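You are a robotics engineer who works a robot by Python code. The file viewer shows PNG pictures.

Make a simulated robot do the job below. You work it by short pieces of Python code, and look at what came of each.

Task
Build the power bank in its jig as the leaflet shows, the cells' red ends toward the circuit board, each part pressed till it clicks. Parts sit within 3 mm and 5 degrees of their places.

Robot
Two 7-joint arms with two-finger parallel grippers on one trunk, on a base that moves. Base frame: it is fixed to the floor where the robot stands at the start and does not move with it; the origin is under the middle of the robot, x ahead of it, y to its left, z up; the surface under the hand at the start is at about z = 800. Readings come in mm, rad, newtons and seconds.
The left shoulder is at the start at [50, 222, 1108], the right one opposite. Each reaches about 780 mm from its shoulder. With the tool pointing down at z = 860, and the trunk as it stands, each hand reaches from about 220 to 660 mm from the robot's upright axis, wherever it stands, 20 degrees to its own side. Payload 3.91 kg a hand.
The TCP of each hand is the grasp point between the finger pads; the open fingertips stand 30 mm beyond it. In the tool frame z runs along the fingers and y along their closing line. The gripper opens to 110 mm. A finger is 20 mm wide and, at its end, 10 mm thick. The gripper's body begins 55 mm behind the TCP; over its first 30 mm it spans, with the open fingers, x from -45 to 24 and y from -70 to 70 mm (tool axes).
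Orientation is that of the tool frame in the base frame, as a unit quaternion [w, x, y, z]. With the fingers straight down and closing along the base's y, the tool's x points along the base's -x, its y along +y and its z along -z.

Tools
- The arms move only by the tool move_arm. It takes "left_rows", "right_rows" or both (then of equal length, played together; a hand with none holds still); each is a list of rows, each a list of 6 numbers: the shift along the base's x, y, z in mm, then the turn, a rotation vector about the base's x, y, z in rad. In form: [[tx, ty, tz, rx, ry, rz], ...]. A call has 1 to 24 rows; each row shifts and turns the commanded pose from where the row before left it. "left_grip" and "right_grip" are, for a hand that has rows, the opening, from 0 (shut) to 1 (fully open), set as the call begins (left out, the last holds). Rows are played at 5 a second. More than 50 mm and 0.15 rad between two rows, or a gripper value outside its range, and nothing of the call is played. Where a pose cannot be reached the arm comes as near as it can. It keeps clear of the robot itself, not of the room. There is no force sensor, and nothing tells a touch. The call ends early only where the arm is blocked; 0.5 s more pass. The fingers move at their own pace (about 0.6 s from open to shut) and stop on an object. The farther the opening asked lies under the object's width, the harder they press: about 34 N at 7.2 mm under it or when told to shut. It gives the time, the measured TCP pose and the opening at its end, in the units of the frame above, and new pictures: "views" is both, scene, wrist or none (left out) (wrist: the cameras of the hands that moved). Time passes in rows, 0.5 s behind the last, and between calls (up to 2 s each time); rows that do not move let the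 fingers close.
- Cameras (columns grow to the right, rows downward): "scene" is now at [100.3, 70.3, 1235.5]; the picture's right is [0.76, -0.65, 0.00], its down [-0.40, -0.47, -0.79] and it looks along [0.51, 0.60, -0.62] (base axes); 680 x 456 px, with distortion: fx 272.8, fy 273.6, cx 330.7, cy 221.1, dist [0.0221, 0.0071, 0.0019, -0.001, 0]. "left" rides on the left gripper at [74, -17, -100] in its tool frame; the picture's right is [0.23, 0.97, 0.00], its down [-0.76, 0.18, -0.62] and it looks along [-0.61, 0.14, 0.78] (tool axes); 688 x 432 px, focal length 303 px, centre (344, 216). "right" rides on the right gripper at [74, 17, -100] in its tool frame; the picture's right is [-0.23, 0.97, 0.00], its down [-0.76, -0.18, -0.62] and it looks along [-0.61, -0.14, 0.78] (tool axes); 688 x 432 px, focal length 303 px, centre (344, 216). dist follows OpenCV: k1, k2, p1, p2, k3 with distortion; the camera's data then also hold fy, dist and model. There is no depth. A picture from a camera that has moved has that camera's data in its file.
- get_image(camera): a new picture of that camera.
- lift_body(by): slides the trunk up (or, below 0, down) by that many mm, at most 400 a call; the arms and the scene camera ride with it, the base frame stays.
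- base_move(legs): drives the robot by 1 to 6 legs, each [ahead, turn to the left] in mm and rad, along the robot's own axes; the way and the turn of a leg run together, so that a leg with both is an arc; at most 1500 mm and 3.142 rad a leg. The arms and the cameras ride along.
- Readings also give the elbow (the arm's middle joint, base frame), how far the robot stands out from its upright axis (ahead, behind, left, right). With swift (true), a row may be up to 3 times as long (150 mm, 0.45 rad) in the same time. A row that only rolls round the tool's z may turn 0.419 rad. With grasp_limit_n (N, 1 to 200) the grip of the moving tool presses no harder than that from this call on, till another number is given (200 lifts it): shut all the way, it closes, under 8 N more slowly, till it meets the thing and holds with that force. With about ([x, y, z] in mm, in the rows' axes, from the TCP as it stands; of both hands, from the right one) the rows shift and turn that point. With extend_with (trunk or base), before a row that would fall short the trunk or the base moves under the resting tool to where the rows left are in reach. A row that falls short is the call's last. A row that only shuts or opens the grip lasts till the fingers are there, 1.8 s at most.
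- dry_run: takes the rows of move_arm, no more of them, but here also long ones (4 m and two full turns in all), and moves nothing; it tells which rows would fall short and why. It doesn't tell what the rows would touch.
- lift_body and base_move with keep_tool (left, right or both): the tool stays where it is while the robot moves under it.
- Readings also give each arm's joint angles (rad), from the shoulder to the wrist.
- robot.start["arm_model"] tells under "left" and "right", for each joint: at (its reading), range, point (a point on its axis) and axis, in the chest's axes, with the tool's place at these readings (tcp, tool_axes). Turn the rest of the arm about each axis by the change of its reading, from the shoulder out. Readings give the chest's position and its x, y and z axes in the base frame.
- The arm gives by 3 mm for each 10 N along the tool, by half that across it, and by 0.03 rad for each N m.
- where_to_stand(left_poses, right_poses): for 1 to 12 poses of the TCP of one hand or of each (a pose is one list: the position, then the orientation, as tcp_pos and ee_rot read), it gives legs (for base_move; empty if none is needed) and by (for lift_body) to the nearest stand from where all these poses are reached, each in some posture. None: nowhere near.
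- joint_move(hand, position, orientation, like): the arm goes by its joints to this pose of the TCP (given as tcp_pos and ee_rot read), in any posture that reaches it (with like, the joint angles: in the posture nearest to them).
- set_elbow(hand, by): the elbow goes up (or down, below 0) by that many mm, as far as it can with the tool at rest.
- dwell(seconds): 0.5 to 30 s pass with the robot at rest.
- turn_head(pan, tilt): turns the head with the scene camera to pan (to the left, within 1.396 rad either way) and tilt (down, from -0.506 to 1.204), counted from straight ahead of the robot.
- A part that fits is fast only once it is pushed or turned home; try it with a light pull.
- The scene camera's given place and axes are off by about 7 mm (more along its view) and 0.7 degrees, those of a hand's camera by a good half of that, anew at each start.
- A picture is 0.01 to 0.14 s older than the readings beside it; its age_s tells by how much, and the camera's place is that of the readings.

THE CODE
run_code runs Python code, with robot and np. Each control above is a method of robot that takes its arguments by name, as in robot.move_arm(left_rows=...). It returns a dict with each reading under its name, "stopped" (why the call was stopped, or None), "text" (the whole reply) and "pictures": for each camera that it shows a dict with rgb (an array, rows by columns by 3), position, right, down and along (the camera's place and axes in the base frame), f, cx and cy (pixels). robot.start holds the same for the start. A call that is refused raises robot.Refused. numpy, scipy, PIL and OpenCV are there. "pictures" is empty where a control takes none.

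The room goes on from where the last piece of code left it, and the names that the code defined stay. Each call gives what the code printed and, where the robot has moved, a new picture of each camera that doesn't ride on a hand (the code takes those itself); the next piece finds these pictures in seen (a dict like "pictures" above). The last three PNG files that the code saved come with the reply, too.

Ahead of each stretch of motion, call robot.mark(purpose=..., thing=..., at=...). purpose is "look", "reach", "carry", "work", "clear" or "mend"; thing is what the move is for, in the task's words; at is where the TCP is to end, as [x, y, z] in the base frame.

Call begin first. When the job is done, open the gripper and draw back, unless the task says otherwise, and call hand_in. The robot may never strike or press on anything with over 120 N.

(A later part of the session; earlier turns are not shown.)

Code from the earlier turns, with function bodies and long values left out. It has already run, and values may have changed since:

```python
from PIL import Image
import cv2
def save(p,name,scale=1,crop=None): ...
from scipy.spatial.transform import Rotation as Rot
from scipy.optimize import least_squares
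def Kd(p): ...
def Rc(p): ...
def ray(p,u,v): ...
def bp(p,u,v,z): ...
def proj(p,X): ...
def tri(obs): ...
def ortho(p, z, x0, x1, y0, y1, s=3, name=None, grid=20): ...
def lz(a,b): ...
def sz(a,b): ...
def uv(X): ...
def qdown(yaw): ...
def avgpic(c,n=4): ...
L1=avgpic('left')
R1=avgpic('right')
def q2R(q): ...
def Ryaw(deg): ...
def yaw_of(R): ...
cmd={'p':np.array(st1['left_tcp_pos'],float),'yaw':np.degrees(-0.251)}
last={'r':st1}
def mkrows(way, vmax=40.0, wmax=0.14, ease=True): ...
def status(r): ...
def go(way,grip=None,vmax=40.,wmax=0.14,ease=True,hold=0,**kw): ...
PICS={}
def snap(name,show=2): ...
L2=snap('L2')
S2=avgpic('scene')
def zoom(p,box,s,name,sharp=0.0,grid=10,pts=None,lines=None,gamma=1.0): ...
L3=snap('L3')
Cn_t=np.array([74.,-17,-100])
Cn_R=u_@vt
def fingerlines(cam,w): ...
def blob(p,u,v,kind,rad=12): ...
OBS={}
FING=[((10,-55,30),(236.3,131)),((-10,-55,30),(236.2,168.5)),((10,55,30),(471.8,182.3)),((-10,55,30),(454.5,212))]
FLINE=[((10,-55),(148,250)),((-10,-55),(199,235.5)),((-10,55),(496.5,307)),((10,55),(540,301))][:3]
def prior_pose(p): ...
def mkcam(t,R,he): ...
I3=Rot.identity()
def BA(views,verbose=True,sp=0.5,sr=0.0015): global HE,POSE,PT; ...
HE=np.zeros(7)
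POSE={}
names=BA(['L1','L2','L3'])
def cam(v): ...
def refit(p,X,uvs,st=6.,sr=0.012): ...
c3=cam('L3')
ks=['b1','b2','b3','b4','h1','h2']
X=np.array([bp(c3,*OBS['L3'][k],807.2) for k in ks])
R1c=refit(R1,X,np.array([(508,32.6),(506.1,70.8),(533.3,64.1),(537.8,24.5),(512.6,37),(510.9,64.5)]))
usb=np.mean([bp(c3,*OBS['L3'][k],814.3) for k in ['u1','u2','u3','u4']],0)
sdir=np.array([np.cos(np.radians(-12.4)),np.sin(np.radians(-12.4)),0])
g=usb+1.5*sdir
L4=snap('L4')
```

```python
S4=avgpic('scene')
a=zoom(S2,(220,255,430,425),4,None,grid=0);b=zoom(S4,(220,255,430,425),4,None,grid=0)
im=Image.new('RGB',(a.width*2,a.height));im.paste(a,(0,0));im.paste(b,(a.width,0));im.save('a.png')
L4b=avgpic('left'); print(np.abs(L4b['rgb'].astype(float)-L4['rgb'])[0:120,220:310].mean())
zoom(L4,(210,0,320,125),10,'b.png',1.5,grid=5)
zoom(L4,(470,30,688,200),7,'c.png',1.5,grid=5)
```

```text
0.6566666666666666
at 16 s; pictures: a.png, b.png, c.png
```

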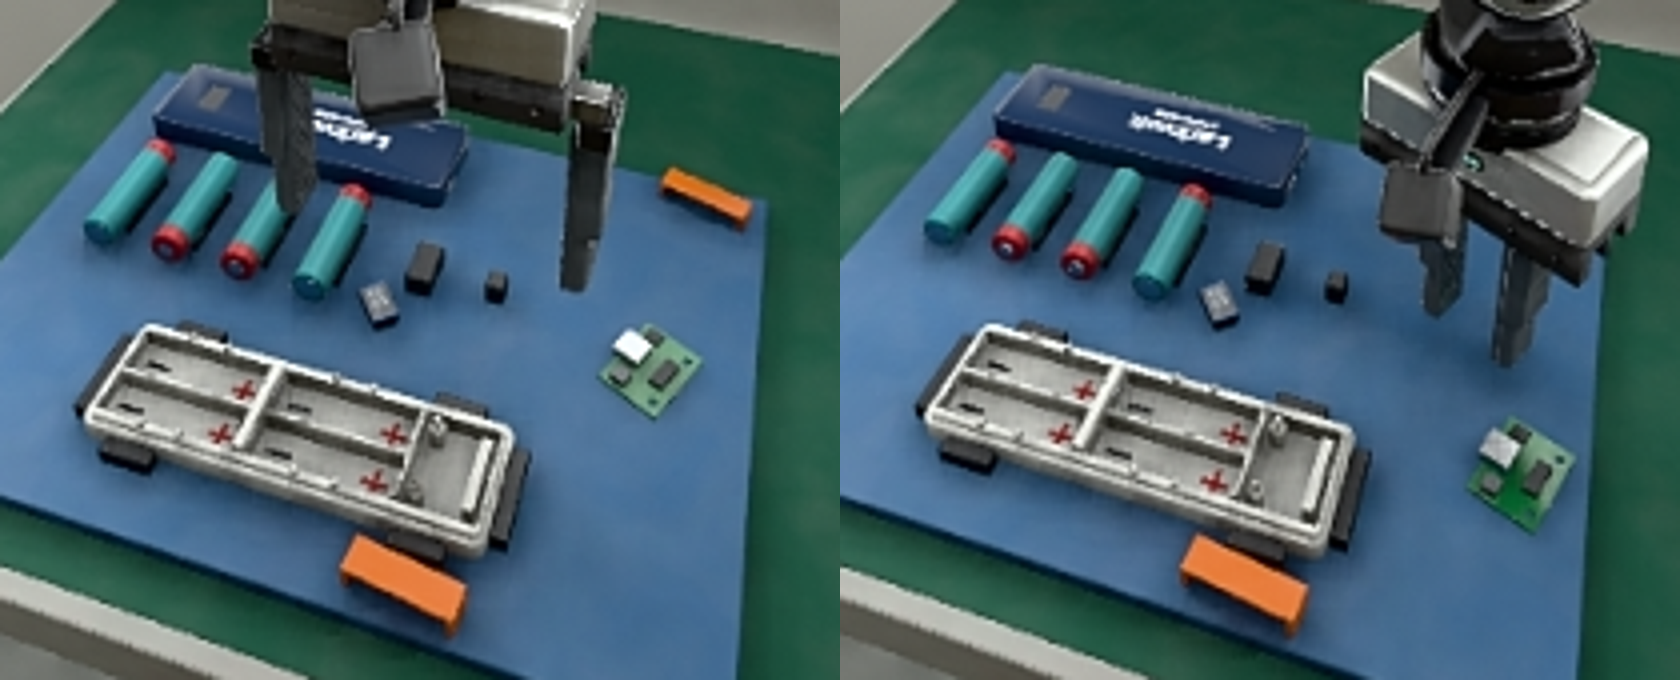

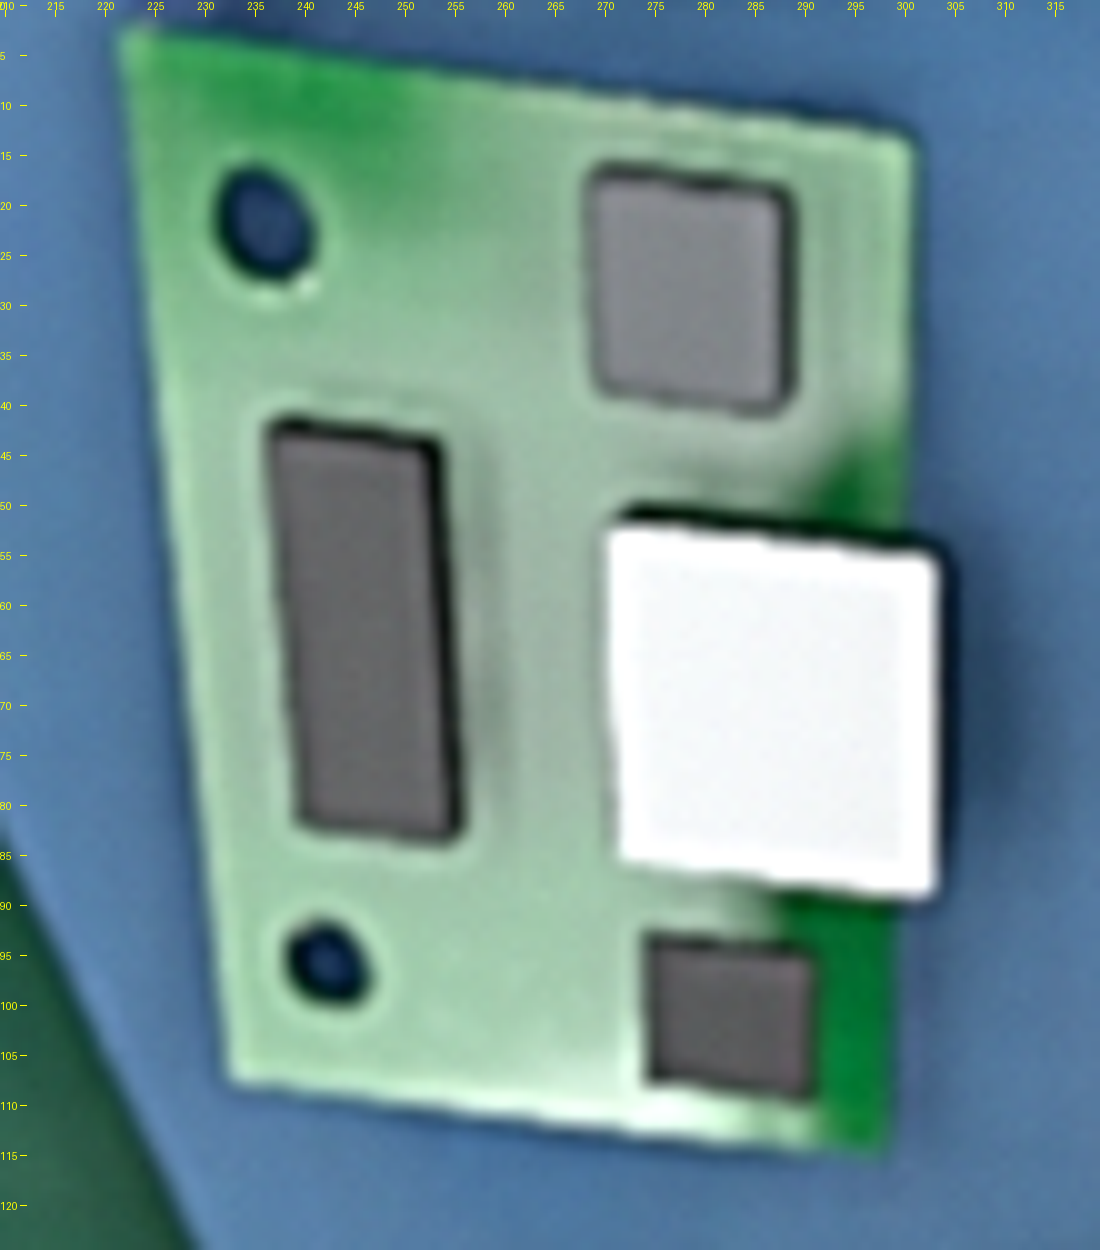

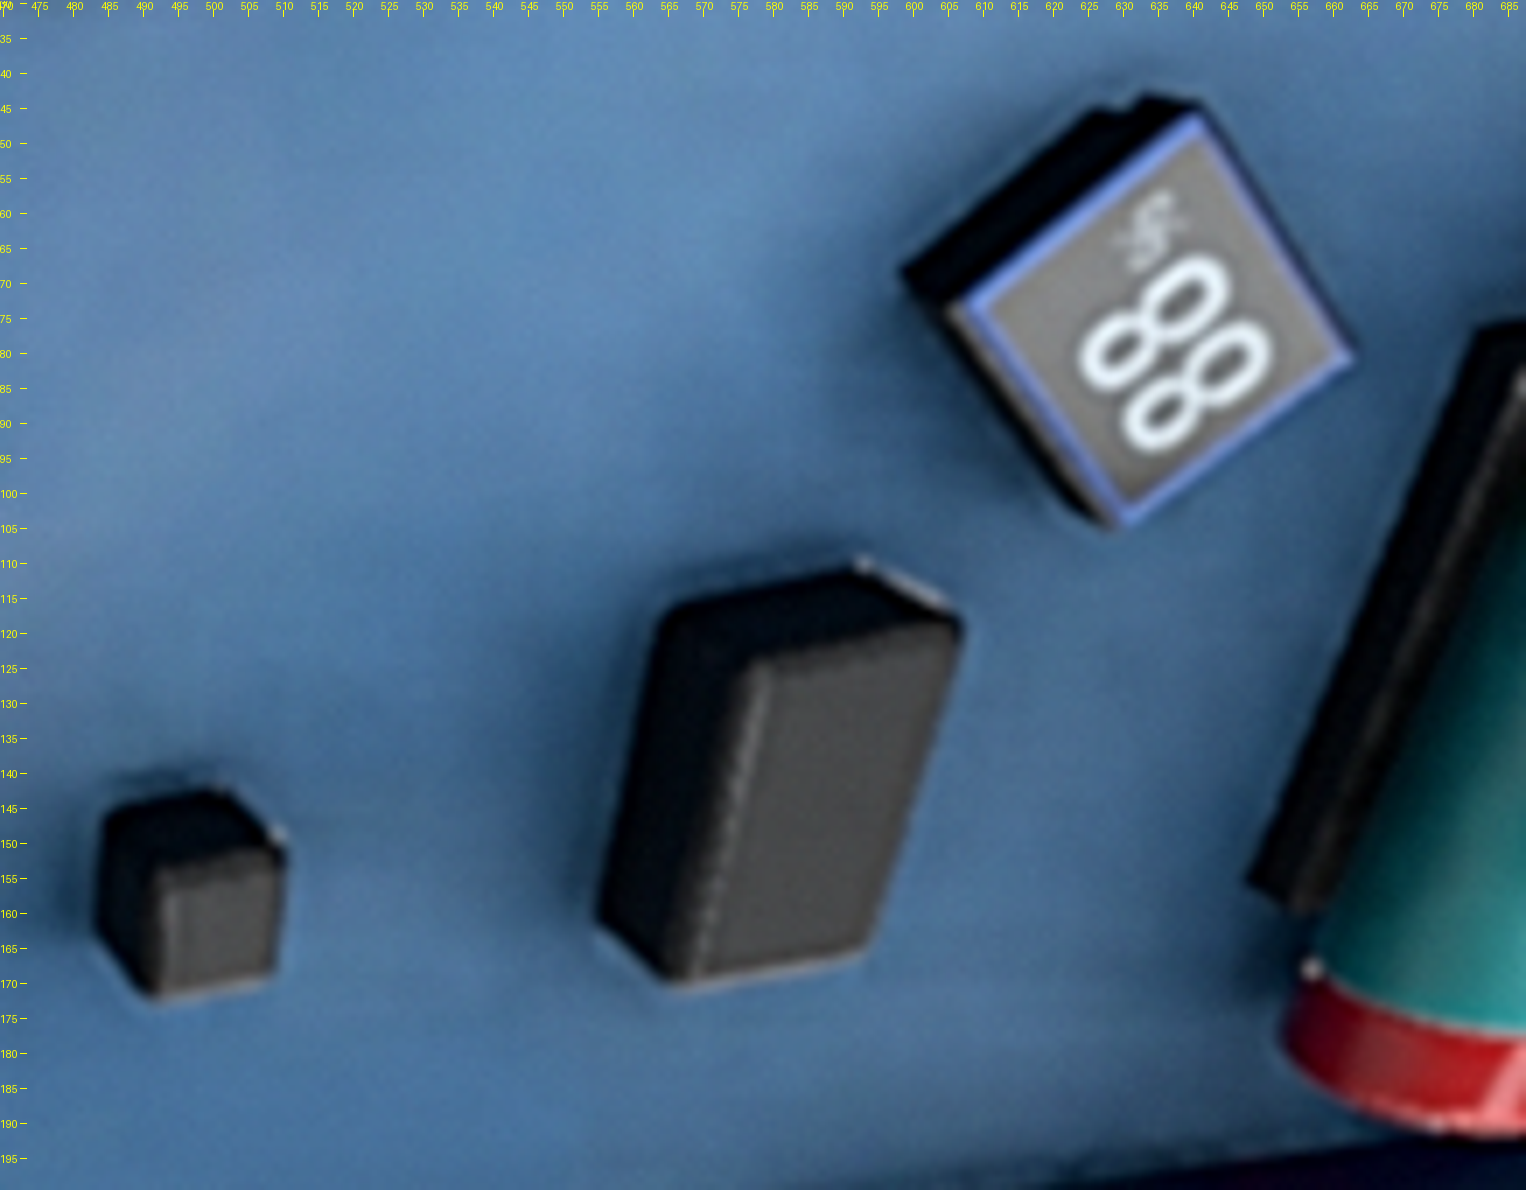

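```python
OBS['L4']=dict(d1=(606.9,72.8),d2=(640.5,45.9),d3=(663.1,80.6),d4=(630.2,104.8))
FING=[((10,-55.05,30),(236.3,131)),((-10,-55.05,30),(236.2,168.5)),((10,55.05,30),(471.8,182.3)),((-10,55.05,30),(454.5,212)),
      ((10,-13.95,30),(328.7,150.8)),((10,13.95,30),(391,165)),((-10,13.95,30),(378.8,198))]
FLINE=[((10,-55.05),(148,250)),((-10,-55.05),(199,235.5)),((-10,55.05),(496.5,307)),((10,-13.95),(319,249)),((-10,13.95),(385,249))]
def BA(views,verbose=True,sp=0.5,sr=0.0015):
    global HE,PT,POSE
    names=sorted({n for v in views for n in OBS[v] if sum(n in OBS[w] for w in views)>=2})
    pr={v:prior_pose(PICS[v]) for v in views}
    X0=[tri([(mkcam(*pr[v],HE),*OBS[v][n]) for v in views if n in OBS[v]])[0] for n in names]
    NH=9
    x0=np.r_[HE,np.zeros(6*len(views)),np.ravel(X0)]
    idx={v:[i for i,n in enumerate(names) if n in OBS[v]] for v in views}
    ob={v:np.array([OBS[v][names[i]] for i in idx[v]]) for v in views}
    sg={v:np.array([0.15 if names[i][0] in 'pmh' and len(names[i])==2 else 0.35 for i in idx[v]])[:,None] for v in views}
    def unpack(x):
        he=x[:NH];d=x[NH:NH+6*len(views)].reshape(-1,6);X=x[NH+6*len(views):].reshape(-1,3)
        return he,d,X,{v:(pr[v][0]+d[i,:3],Rot.from_rotvec(d[i,3:])*pr[v][1]) for i,v in enumerate(views)}
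    def fp(P,he):
        P=np.array(P,float); P[:,0]+=np.sign(P[:,0])*he[7]; P[:,1]+=np.sign(P[:,1])*he[8]; return P
    def res(x):
        he,d,X,po=unpack(x)
        r=[he[:3]/4,he[3:6]/0.008,he[6:7]/2,he[7:9]/0.7,(d[:,:3]/sp).ravel(),(d[:,3:]/sr).ravel()]
        tc=mkcam(np.zeros(3),I3,he)
        r.append(((proj(tc,fp([f[0] for f in FING],he))-np.array([f[1] for f in FING]))/0.5).ravel())
        for (xy,q) in FLINE:
            a,b=proj(tc,fp([[*xy,30],[*xy,-30]],he)); n=np.array([-(b-a)[1],(b-a)[0]]);n/=np.linalg.norm(n); r.append([(np.array(q)-a)@n/0.7])
        for v in views: r.append(((proj(mkcam(*po[v],he),X[idx[v]])-ob[v])/sg[v]).ravel())
        return np.concatenate(r)
    s=least_squares(res,x0,loss='soft_l1',f_scale=2,x_scale='jac')
    he,d,X,po=unpack(s.x); HE=he.copy(); PT=dict(zip(names,X)); POSE.update(po)
    cov=np.linalg.inv(s.jac.T@s.jac); sd=np.sqrt(np.diag(cov))
    if verbose:
        print('HE',he[:3].round(2),np.degrees(he[3:6]).round(2),he[6:].round(2),'sd',sd[:3].round(2),np.degrees(sd[3:6]).round(2),sd[6:NH].round(2))
        tc=mkcam(np.zeros(3),I3,he); print('finger res',(proj(tc,fp([f[0] for f in FING],he))-np.array([f[1] for f in FING])).round(1).tolist())
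        for i,v in enumerate(views):
            e=proj(mkcam(*po[v],he),X[idx[v]])-ob[v]
            print(v,'d',d[i,:3].round(2),np.degrees(d[i,3:]).round(2),'rms',np.sqrt((e**2).mean()).round(2),'worst',names[idx[v][np.abs(e).max(1).argmax()]],np.abs(e).max().round(2),'tcp-cmd',(po[v][0]-PICS[v]['cmd'][0]).round(2))
    return names
HE=np.r_[HE,0,0]
names=BA(['L1','L2','L3','L4'])
for n in ['A','B','C','h1','h2','p1','post1','post2','pin1','d1','d2','d3','d4']: print(n,PT[n].round(1),uv(PT[n]))
c4=cam('L4')
zp=(PT['h1'][2]+PT['h2'][2])/2
h1=bp(c4,*blob(L4,236,22,'hole',8),zp);h2=bp(c4,*blob(L4,242.2,95.8,'hole',7),zp)
print(h1,h2,np.linalg.norm(h1-h2),np.linalg.norm(PT['h1']-PT['h2']),np.degrees(np.arctan2(*(h2-h1)[1::-1])))
B4=np.array([bp(c4,*q,zp) for q in [(221,1.8),(232.2,107.8),(298.5,115.5),(301.3,13.2)]]);print(B4.round(1),[np.linalg.norm(B4[i]-B4[(i+1)%4]).round(1) for i in range(4)],[np.degrees(np.arctan2(*(B4[(i+1)%4]-B4[i])[1::-1])).round(1) for i in range(4)])
U4=np.array([bp(c4,*q,zp+7) for q in [(270,51.7),(271.2,85.5),(303.3,89.7),(303.5,55)]]);print(U4.round(1),U4.mean(0),[np.linalg.norm(U4[i]-U4[(i+1)%4]).round(1) for i in range(4)])
```

```text
HE [-2.68 -3.66  4.73] [0.74 0.25 0.03] [-0.97 -0.38  0.69] sd [0.47 0.36 0.76] [0.12 0.16 0.13] [1.47 0.11 0.16]
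finger res [[0.2, -0.1], [-0.1, 0.3], [0.2, -0.2], [-0.3, 0.8], [0.5, 0.3], [-0.1, -0.5], [-0.2, -0.4]]
L1 d [-0.04 -0.19 -0.22] [-0.01  0.04  0.01] rms 0.21 worst l1 0.71 tcp-cmd [-0.02  0.63  0.5 ]
L2 d [-0.31  0.53  0.2 ] [ 0.02  0.01 -0.05] rms 0.2 worst l2 0.58 tcp-cmd [ 0.7   0.85 -0.11]
L3 d [0.89 0.02 0.26] [ 0.01 -0.03  0.01] rms 0.12 worst l2 0.49 tcp-cmd [0.06 1.24 0.13]
L4 d [-0.34 -0.32 -0.24] [-0.02 -0.    0.03] rms 0.11 worst d4 0.18 tcp-cmd [0.54 1.29 0.36]
A [398.6 397.  820.1] [479.3 294.7 820.1]
B [438.9 407.  819.2] [520.7 295.2 819.2]
C [397.2 575.8 820.1] [519.  468.9 820.1]
h1 [494.7 359.3 808.4] [564.1 235.9 808.4]
h2 [523.2 353.2 808.4] [590.4 223.4 808.4]
p1 [396.7 444.8 810.2] [488.4 341.6 810.2]
post1 [398.1 425.  819.9] [485.2 322.  819.9]
post2 [426.5 432.  819.3] [514.4 322.3 819.3]
pin1 [398.1 425.  825.3] [485.2 322.  825.3]
d1 [470.  481.5 815.1] [568.1 360.5 815.1]
d2 [459.9 489.1 815.2] [560.1 370.2 815.2]
d3 [472.5 506.3 815.4] [576.3 384.  815.4]
d4 [482.8 498.5 815.5] [584.5 374.1 815.5]
[454.85418072 328.08257357 808.4210954 ] [483.80286726 325.09259905 808.4210954 ] 29.10268716477461 29.07452408817018 -5.896903466441486
[[448.2 323.7 808.4]
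 [489.3 319.3 808.4]
 [492.5 350.4 808.4]
 [451.5 354.8 808.4]] [np.float64(41.3), np.float64(31.3), np.float64(41.2), np.float64(31.2)] [np.float64(-6.2), np.float64(84.2), np.float64(173.9), np.float64(-96.0)]
[[464.1 342.1 815.4]
 [477.1 340.8 815.4]
 [478.6 354.5 815.4]
 [465.1 355.5 815.4]] [471.23741905 348.2366388  815.4210954 ] [np.float64(13.0), np.float64(13.8), np.float64(13.5), np.float64(13.5)]
at 16 s; pictures: none, as the robot has not moved
```

```python
OFF=np.array([0.3,1.0,0.2]); cmd['p']+=OFF
for p in PICS.values(): p['cmd']=(p['cmd'][0]+OFF,p['cmd'][1])
usb=U4.mean(0); ya=-6.0
sdir=np.array([np.cos(np.radians(ya)),np.sin(np.radians(ya)),0])
g=usb+1.3*sdir
robot.mark(purpose="reach", thing="circuit board", at=[g[0],g[1],842])
go([([g[0]+6,g[1]+4,853],ya),([g[0],g[1],843.5],ya)],grip=26,vmax=20)
L5=snap('L5')
zoom(L5,(290,100,420,230),9,'a.png',1.5,grid=5)
```

```text
t 17.0 cmd [472.5 348.1 843.5] -6.0 | tcp [472.2 349.  842.8] err [-0.3  0.9 -0.7] roterr deg [ 0.35  0.1  -0.07] grip 25.8 stopped None
   q [-0.995, 2.475, 0.534, 1.979, 1.81, -0.833, 1.122] elbow [381.5, 544.3, 1224.8] chest z 1108.5
at 17 s; pictures: scene, L5.png, a.png
```

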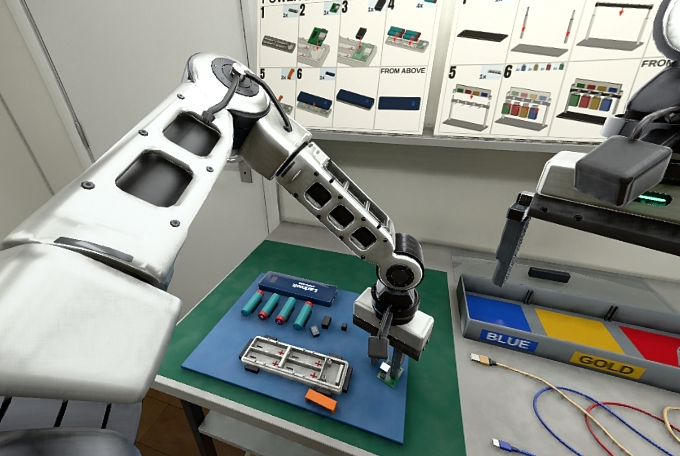

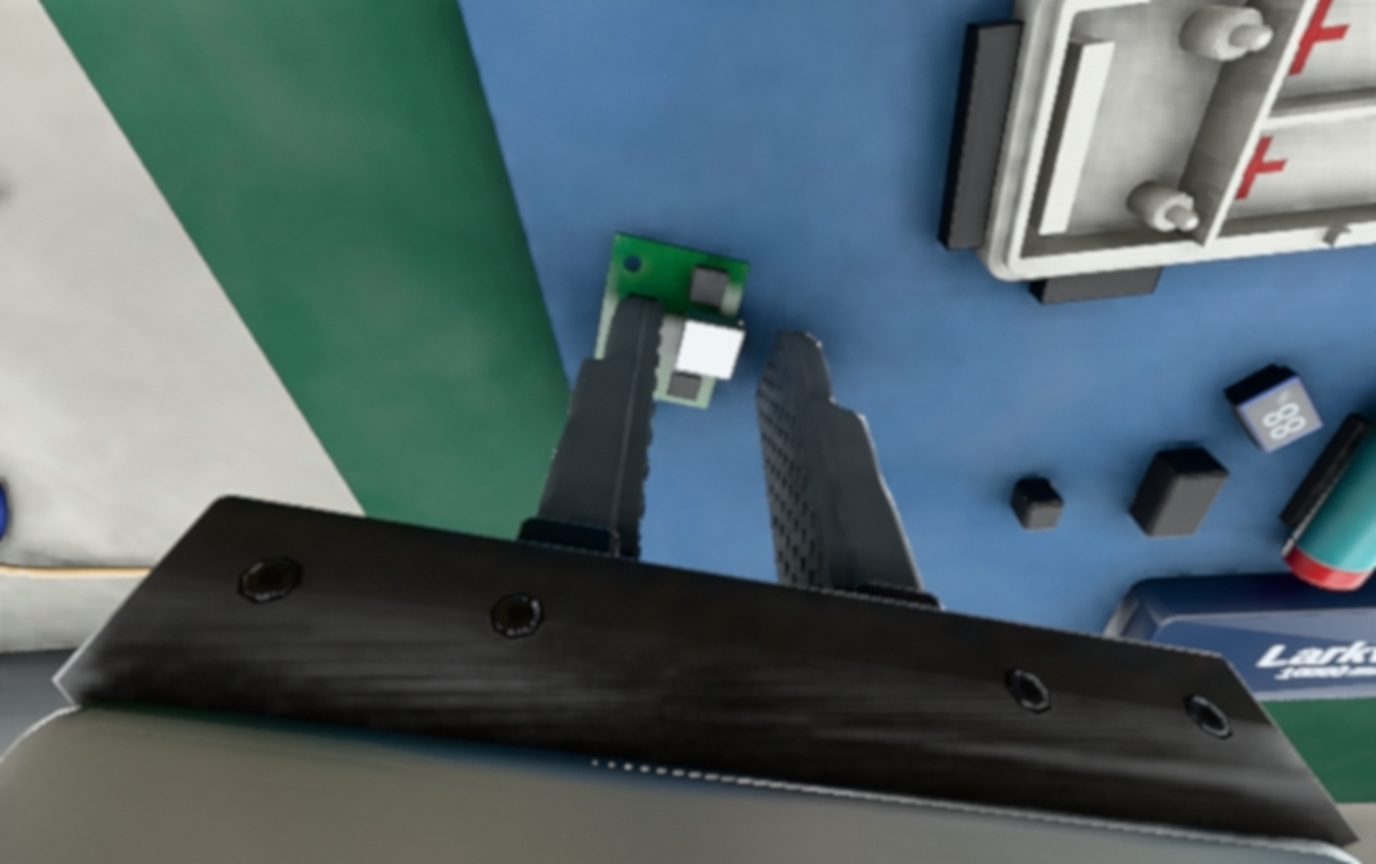

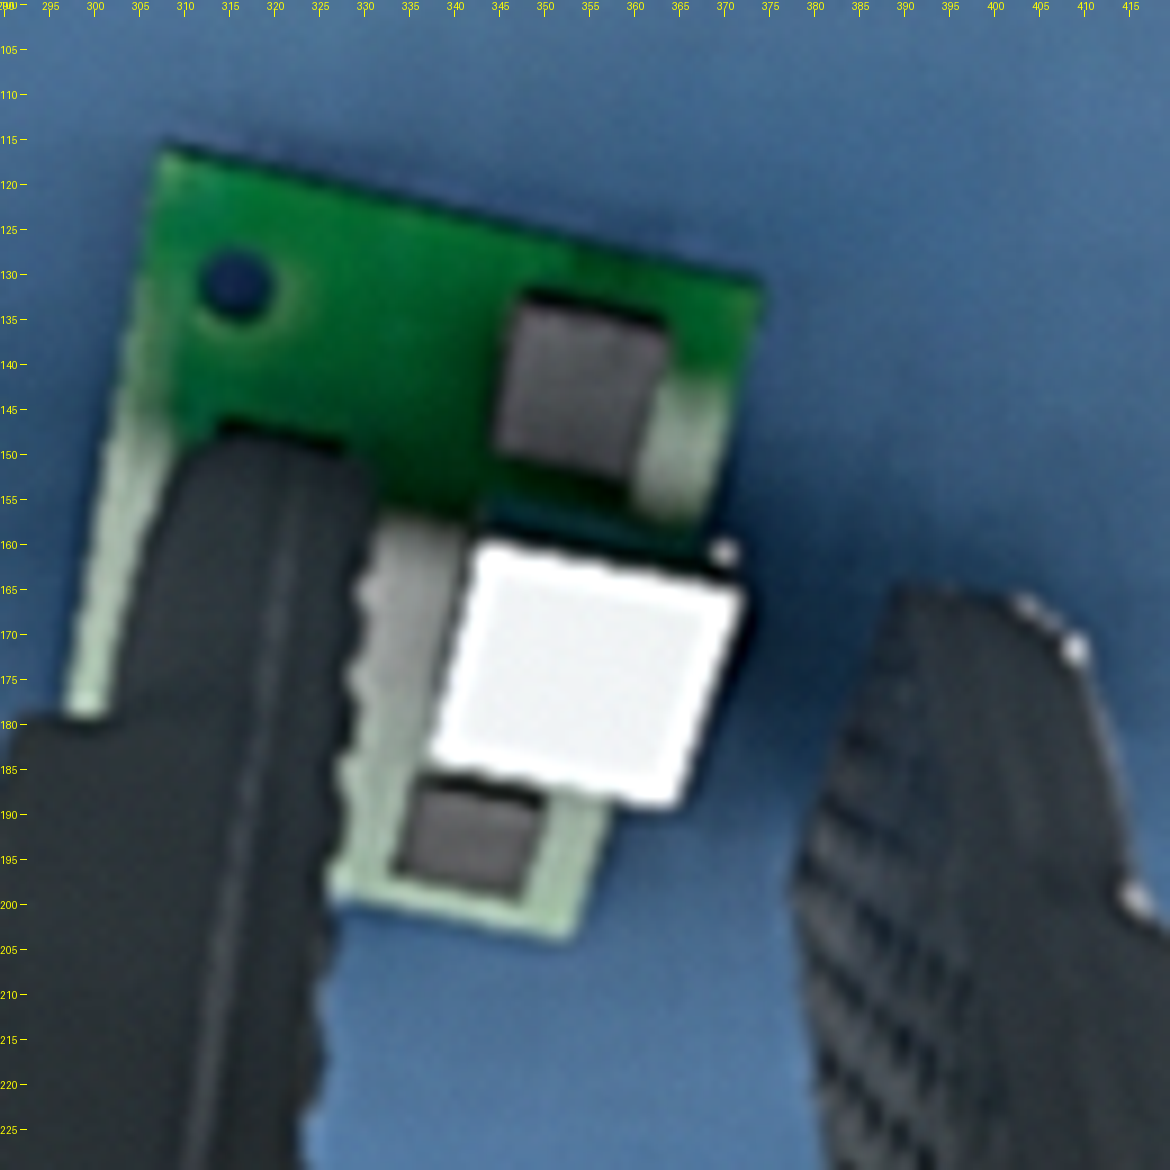

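```python
zoom(L5,(460,0,688,160),6,'a.png',1.5,grid=5,gamma=1.5)
zoom(L5,(560,165,688,300),9,'b.png',1.5,grid=5,gamma=0.7)
```

```text
at 17 s; pictures: a.png, b.png
```

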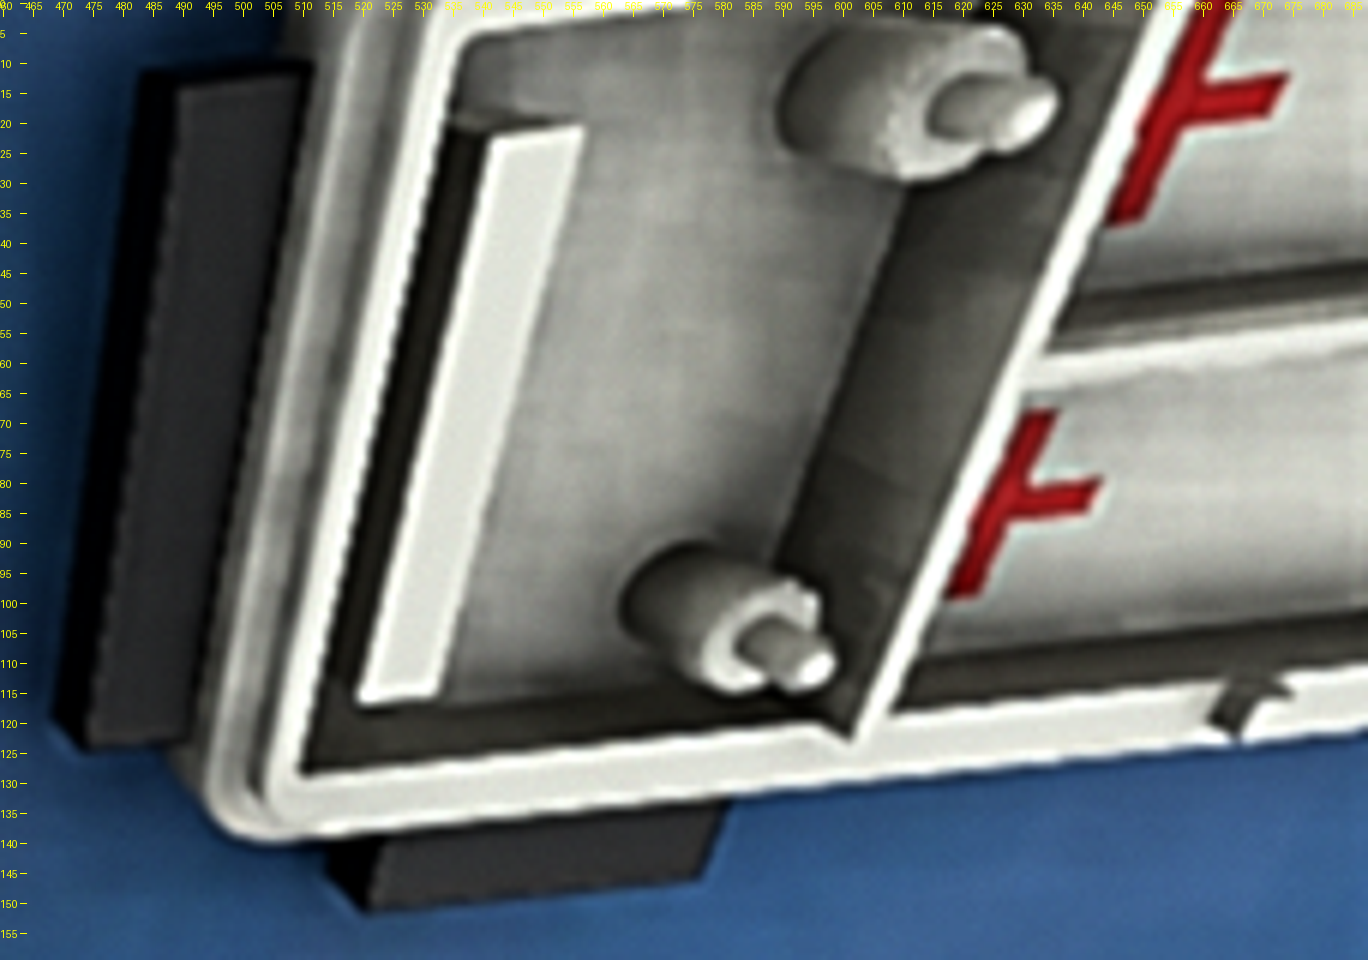

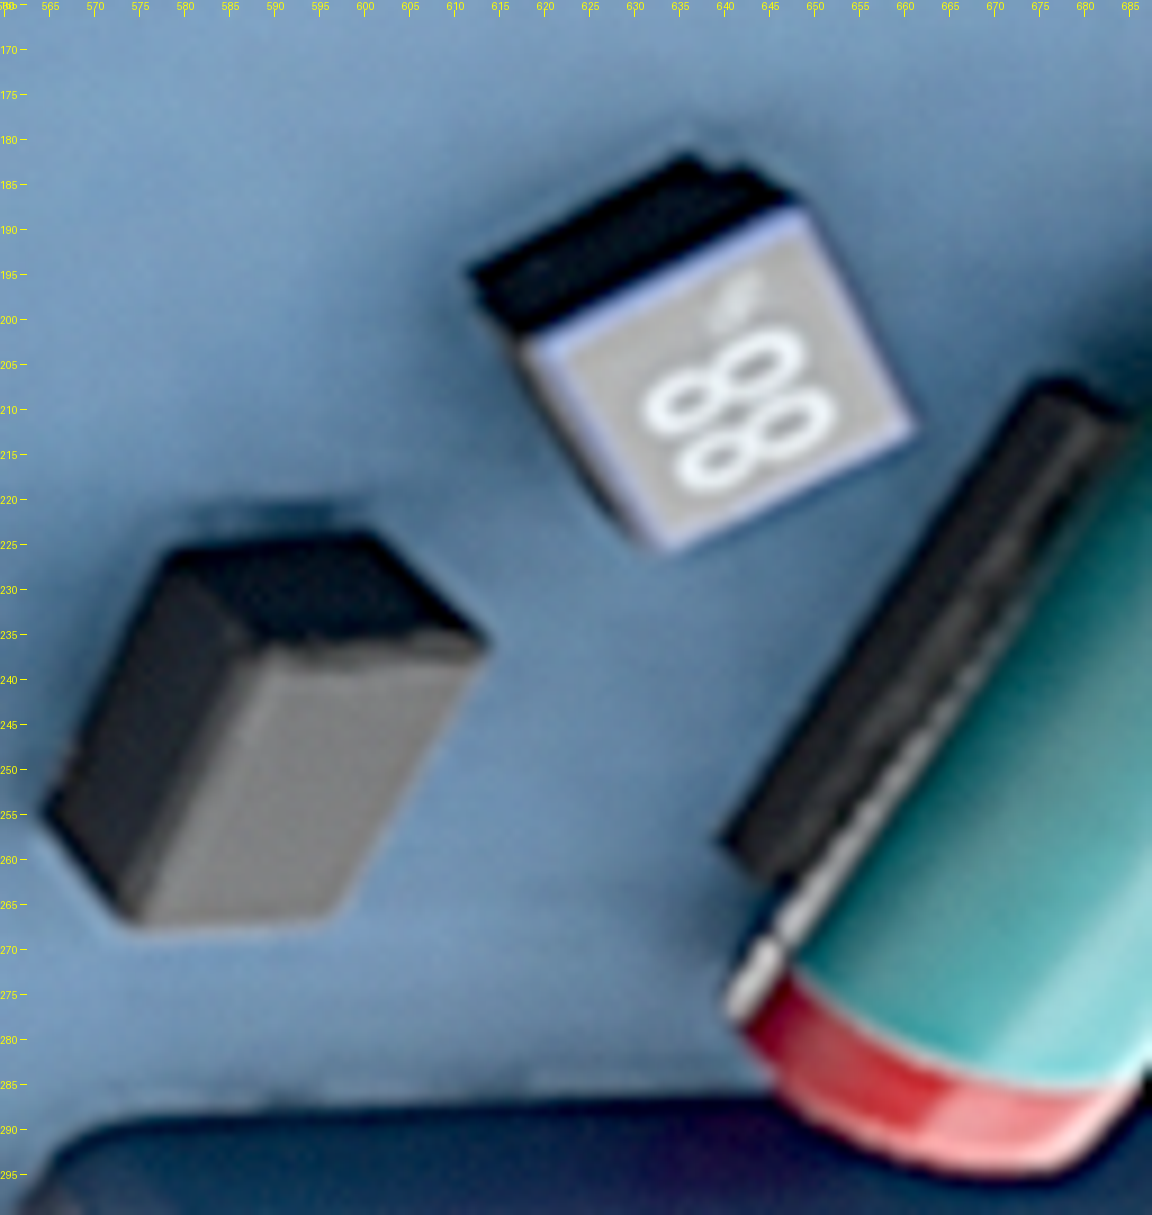

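```python
OBS['L4'].update(hA=blob(L4,236,22,'hole',8),bA=(221,1.8),bC=(298.5,115.5),bD=(301.3,13.2),uA=(270,51.7),uB=(271.2,85.5),uC=(303.3,89.7),uD=(303.5,55),iA=(268.5,17.3),iB=(269.2,39.3),iC=(287.5,41),iD=(287.5,19))
OBS['L5']=dict(A=(536.5,6.7),B=(509,129),l1=(541.5,22.5),l2=(557,20.3),l3=(519,117),l4=(532.3,115.7),post1=(619.2,16.7),post2=(586.5,105.7),pin1=(632.2,19.2),pin2=(595.7,110.8),p1=(656.2,16.7),p2=(627,83.7),dv2=(604.2,121.2),
 d1=(618.2,202.8),d2=(648.7,187.3),d3=(661.5,212.3),d4=(633.7,225.8),hA=(315.7,131.3),bA=(307,116),bC=(353.2,204.3),bD=(374.6,131),uA=(342.6,159.3),uB=(337,184.5),uC=(365,189.5),uD=(372.3,165),iA=(346.7,133.2),iB=(344.3,150),iC=(360,153),iD=(364.2,136.4))
names=BA(['L1','L2','L3','L4','L5'])
for n in names:
    if n[0]!='k': print(n,PT[n].round(1),uv(PT[n]))
print(POSE['L5'][0])
c4=cam('L4')
# header near edge seen in L4 and L5
```

```text
HE [-2.58 -3.72  5.38] [0.69 0.05 0.02] [-2.04 -0.38  0.7 ] sd [0.43 0.33 0.69] [0.11 0.14 0.12] [1.22 0.11 0.16]
finger res [[0.1, -0.1], [-0.2, 0.3], [0.3, -0.2], [-0.3, 0.7], [0.5, 0.3], [-0.1, -0.5], [-0.2, -0.5]]
L1 d [-0.16 -0.14 -0.42] [-0.    0.06  0.06] rms 0.22 worst l1 0.74 tcp-cmd [-0.44 -0.32  0.1 ]
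L2 d [-0.24  0.48  0.32] [0.02 0.04 0.01] rms 0.23 worst l2 0.72 tcp-cmd [ 0.47 -0.19 -0.19]
L3 d [ 1.18 -0.02  0.44] [ 0.05 -0.02  0.09] rms 0.18 worst A 0.84 tcp-cmd [0.04 0.21 0.11]
L4 d [-0.17 -0.18 -0.4 ] [-0.   -0.02 -0.04] rms 0.14 worst d1 0.41 tcp-cmd [ 0.41  0.43 -0.  ]
L5 d [-0.21 -0.1   0.05] [-0.06 -0.03 -0.13] rms 0.18 worst d1 0.67 tcp-cmd [-0.07  0.47 -0.36]
A [399.1 396.9 819.6] [479.7 294.5 819.6]
B [439.2 407.  819.2] [521.1 295.1 819.2]
C [397.2 575.5 820.8] [519.  468.7 820.8]
b1 [487.6 355.8 810. ] [556.3 234.1 810. ]
b2 [527.4 347.1 810.5] [593.1 216.4 810.5]
b3 [534.9 377.7 808.7] [607.4 244.5 808.7]
b4 [495.  386.4 807.1] [570.6 262.2 807.1]
bA [448.5 324.  807.8] [511.  212.1 807.8]
bC [492.5 350.7 808.7] [560.  228.  808.7]
bD [451.9 354.8 806.6] [521.4 241.3 806.6]
d1 [470.5 481.8 814.4] [568.7 360.7 814.4]
d2 [460.3 489.5 814.6] [560.6 370.5 814.6]
d3 [473.  506.6 815. ] [576.8 384.2 815. ]
d4 [483.2 498.9 815.1] [585.  374.4 815.1]
dv1 [390.7 430.4 822.2] [479.3 329.  822.2]
dv2 [430.7 440.4 822.2] [520.4 329.5 822.2]
h1 [495.1 359.4 808.7] [564.5 235.8 808.7]
h2 [523.4 353.3 808.9] [590.7 223.4 808.9]
hA [455.1 328.2 807.5] [518.4 214.7 807.5]
iA [453.2 342.2 809.9] [519.7 228.7 809.9]
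iB [460.4 341.9 812.1] [526.7 226.8 812.1]
iC [460.9 349.2 812.2] [528.9 233.8 812.2]
iD [453.5 349.9 810.7] [521.8 236.2 810.7]
l1 [403.  400.6 819.7] [484.4 297.2 819.7]
l2 [401.8 405.5 819.4] [484.3 302.2 819.4]
l3 [434.1 408.4 819.8] [516.4 297.6 819.8]
l4 [432.9 413.5 819.4] [516.4 302.8 819.4]
m1 [386.1 488.3 810.4] [488.1 386.4 810.4]
m2 [408.  493.7 810.6] [510.6 386.6 810.6]
m3 [368.9 557.8 811.6] [487.3 457.9 811.6]
m4 [390.6 563.5 811.3] [509.7 458.5 811.3]
p1 [396.8 444.9 810.3] [488.5 341.6 810.3]
p2 [418.7 450.3 810.3] [511.  341.9 810.3]
p3 [379.5 514.5 811.9] [487.7 413.4 811.9]
p4 [401.2 519.9 811.9] [510.  413.7 811.9]
pin1 [398.5 424.8 825.5] [485.6 321.8 825.5]
pin2 [426.7 432.  825.2] [514.7 322.3 825.2]
post1 [398.4 425.  819.6] [485.5 321.9 819.6]
post2 [426.6 432.  819.5] [514.6 322.3 819.5]
u1 [504.9 371.3 816.1] [576.8 245.2 816.1]
u2 [517.8 368.8 816.8] [588.8 239.8 816.8]
u3 [522.3 383.1 814. ] [596.4 252.6 814. ]
u4 [509.3 385.9 812.4] [584.4 258.4 812.4]
uA [464.8 341.7 812.7] [530.9 225.6 812.7]
uB [477.6 340.7 814.3] [543.2 221.7 814.3]
uC [479.2 354.5 813.8] [547.9 234.8 813.8]
uD [465.6 355.6 813.6] [534.9 239.  813.6]
[472.45624655 348.57076605 843.14091854]
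at 17 s; pictures: none, as the robot has not moved
```

```python
go([(cmd['p']+[0,-0.3,-2.5],ya)])
def grip(w,limit=None,n=1):
    kw={} if limit is None else dict(grasp_limit_n=limit)
    r=robot.move_arm(left_rows=[[0.]*6]*n,left_grip=w/110.,**kw); last['r']=r; status(r); return r
grip(0,20)
L6=snap('L6',0)
zoom(L6,(290,100,420,230),9,'a.png',1.5,grid=5)
```

```text
t 17.6 cmd [472.5 347.8 841. ] -6.0 | tcp [472.2 348.8 842.5] err [-0.3  1.   1.5] roterr deg [ 0.23  0.1  -0.07] grip 25.4 stopped None
   q [-0.997, 2.475, 0.534, 1.977, 1.81, -0.831, 1.122] elbow [381.5, 544.3, 1224.8] chest z 1108.6
t 18.7 cmd [472.5 347.8 841. ] -6.0 | tcp [471.7 347.5 842.6] err [-0.8 -0.3  1.6] roterr deg [-0.23 -0.1  -0.07] grip 12.9 stopped None
   q [-0.997, 2.471, 0.534, 1.981, 1.808, -0.827, 1.122] elbow [379.5, 546.6, 1227.1] chest z 1108.5
at 19 s; pictures: scene, a.png
```

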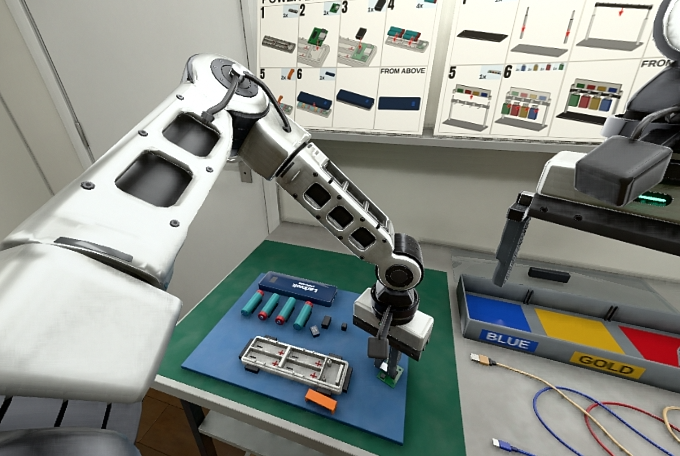

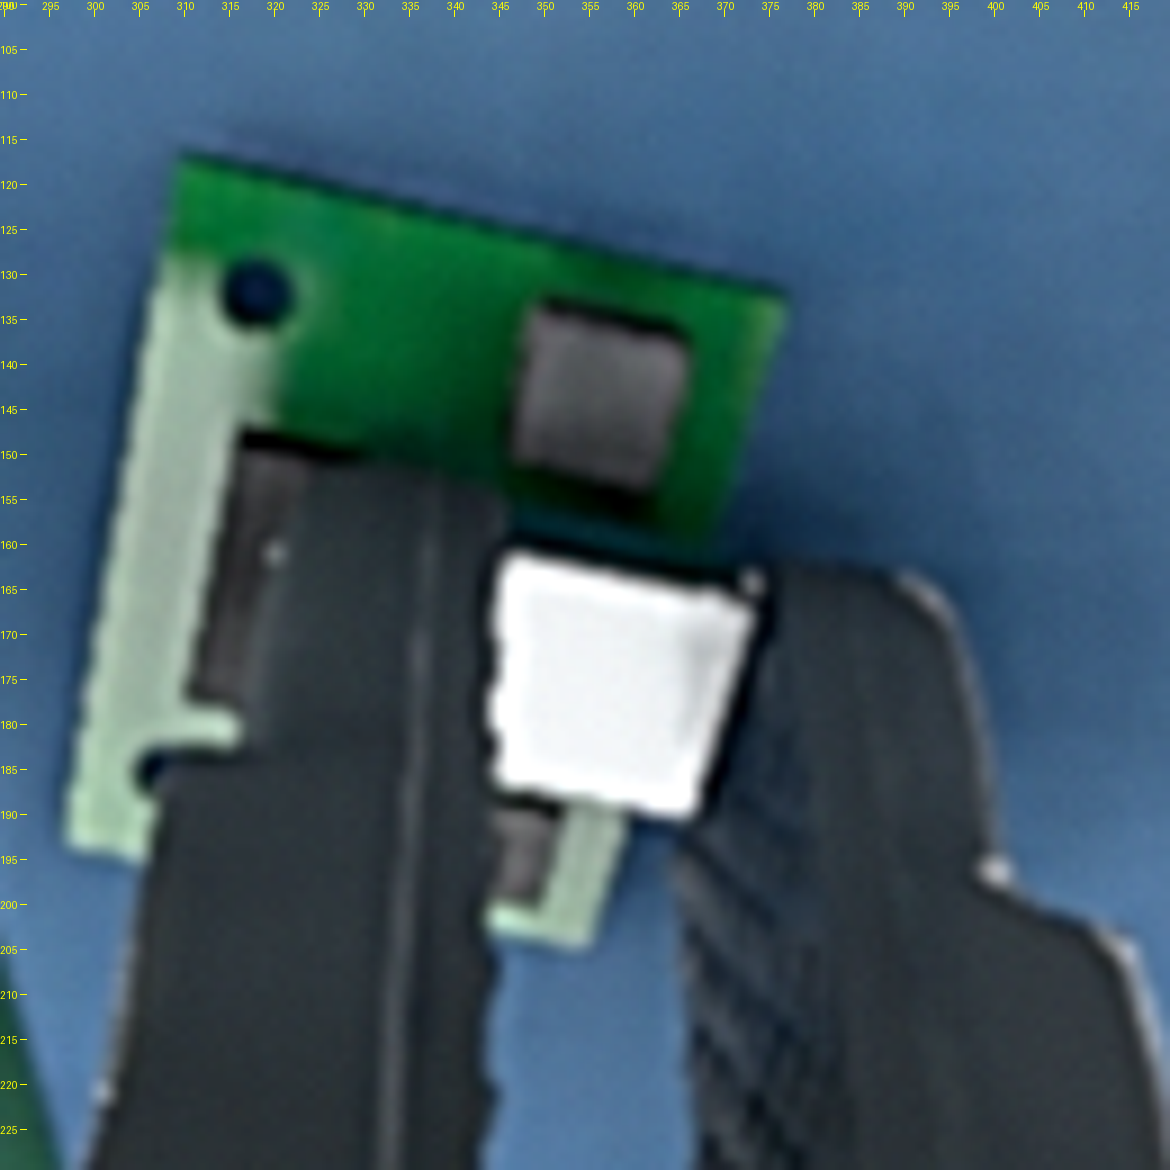

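```python
def track(pa,pb,q,q0=None,rad=7):
    a=cv2.cvtColor(pa['rgb'],cv2.COLOR_RGB2GRAY);b=cv2.cvtColor(pb['rgb'],cv2.COLOR_RGB2GRAY)
    q=np.array(q,np.float32).reshape(-1,1,2); q0=q.copy() if q0 is None else np.array(q0,np.float32).reshape(-1,1,2)
    o,s,e=cv2.calcOpticalFlowPyrLK(a,b,q,q0,winSize=(2*rad+1,2*rad+1),maxLevel=1,flags=cv2.OPTFLOW_USE_INITIAL_FLOW,criteria=(3,50,0.001))
    return o.reshape(-1,2).astype(float)
def locate(v,X,uvs,sig=0.3,sp=0.7,sr=0.002):
    t0,R0=prior_pose(PICS[v]); X=np.array(X);uvs=np.array(uvs)
    mk=lambda x:(t0+x[:3],Rot.from_rotvec(x[3:])*R0)
    s=least_squares(lambda x:np.r_[((proj(mkcam(*mk(x),HE),X)-uvs)/sig).ravel(),x[:3]/sp,x[3:]/sr],np.zeros(6),loss='soft_l1',f_scale=2)
    POSE[v]=mk(s.x); e=proj(mkcam(*POSE[v],HE),X)-uvs
    print(v,'tcp',POSE[v][0].round(2),'-cmd',(POSE[v][0]-PICS[v]['cmd'][0]).round(2),'roterr',np.degrees((POSE[v][1]*Ryaw(PICS[v]['cmd'][1]).inv()).as_rotvec()).round(2),'shift',s.x[:3].round(2),'rms',np.sqrt((e**2).mean()).round(2))
    return e
ks=['B','l1','l2','l3','l4','post1','post2','p2','d1','d2','d3','d4']
q5=np.array([OBS['L5'][k] for k in ks]);q6=track(L5,L6,q5);print((q6-q5).round(2))
c5=cam('L5'); X5=np.array([bp(c5,*OBS['L5'][k],PT[k][2]) for k in ks])
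locate('L6',X5,q6,0.1);print(POSE['L5'][0],np.degrees((POSE['L5'][1]*Ryaw(-6).inv()).as_rotvec()))
```

```text
[[3.09 1.13]
 [4.05 0.72]
 [5.12 0.53]
 [3.47 1.37]
 [3.46 1.13]
 [5.09 0.77]
 [4.07 1.36]
 [4.98 1.09]
 [4.   2.  ]
 [4.71 1.85]
 [4.92 2.14]
 [4.26 2.39]]
L6 tcp [472.39 347.85 842.78] -cmd [-0.14  0.04  1.78] roterr [-0.28  0.   -0.17] shift [ 0.44  0.53 -0.5 ] rms 0.2
[472.45624655 348.57076605 843.14091854] [ 0.22839892  0.10971873 -0.13435182]
at 19 s; pictures: none, as the robot has not moved
```

```python
YJ=14.0
M=(PT['post1']+PT['post2'])/2
def dirv(d): return np.array([np.cos(np.radians(d)),np.sin(np.radians(d)),0])
tgt=M+20.2*dirv(YJ-90)+1.3*dirv(YJ-180); print(tgt)
way=[([471,349,862],-12),([445,378,878],-88),([tgt[0],tgt[1],868],YJ-180)]
rows,_=mkrows(way); print(len(rows)); print(robot.dry_run(left_rows=rows)['text'])
```

```text
[416.15166211 408.59407223 819.57171402]
20
every row is in reach
at 19 s; pictures: scene
```

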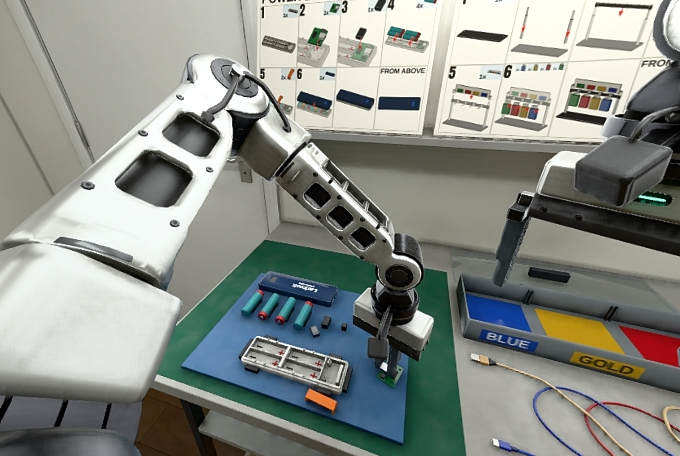

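```python
robot.mark(purpose="carry", thing="circuit board", at=[tgt[0],tgt[1],856])
go(way)
L7=snap('L7')
zoom(L7,(270,80,420,230),8,'a.png',1.5,grid=5)
```

```text
t 23.2 cmd [416.2 408.6 868. ] -166.0 | tcp [415.6 409.3 868. ] err [-0.6  0.7  0. ] roterr deg [ 0.    0.   -0.11] grip 12.8 stopped None
   q [-0.827, 2.08, 0.504, 2.26, 1.602, -1.063, -1.642] elbow [319.1, 640.4, 1198.7] chest z 1107.0
at 23 s; pictures: scene, L7.png, a.png
```

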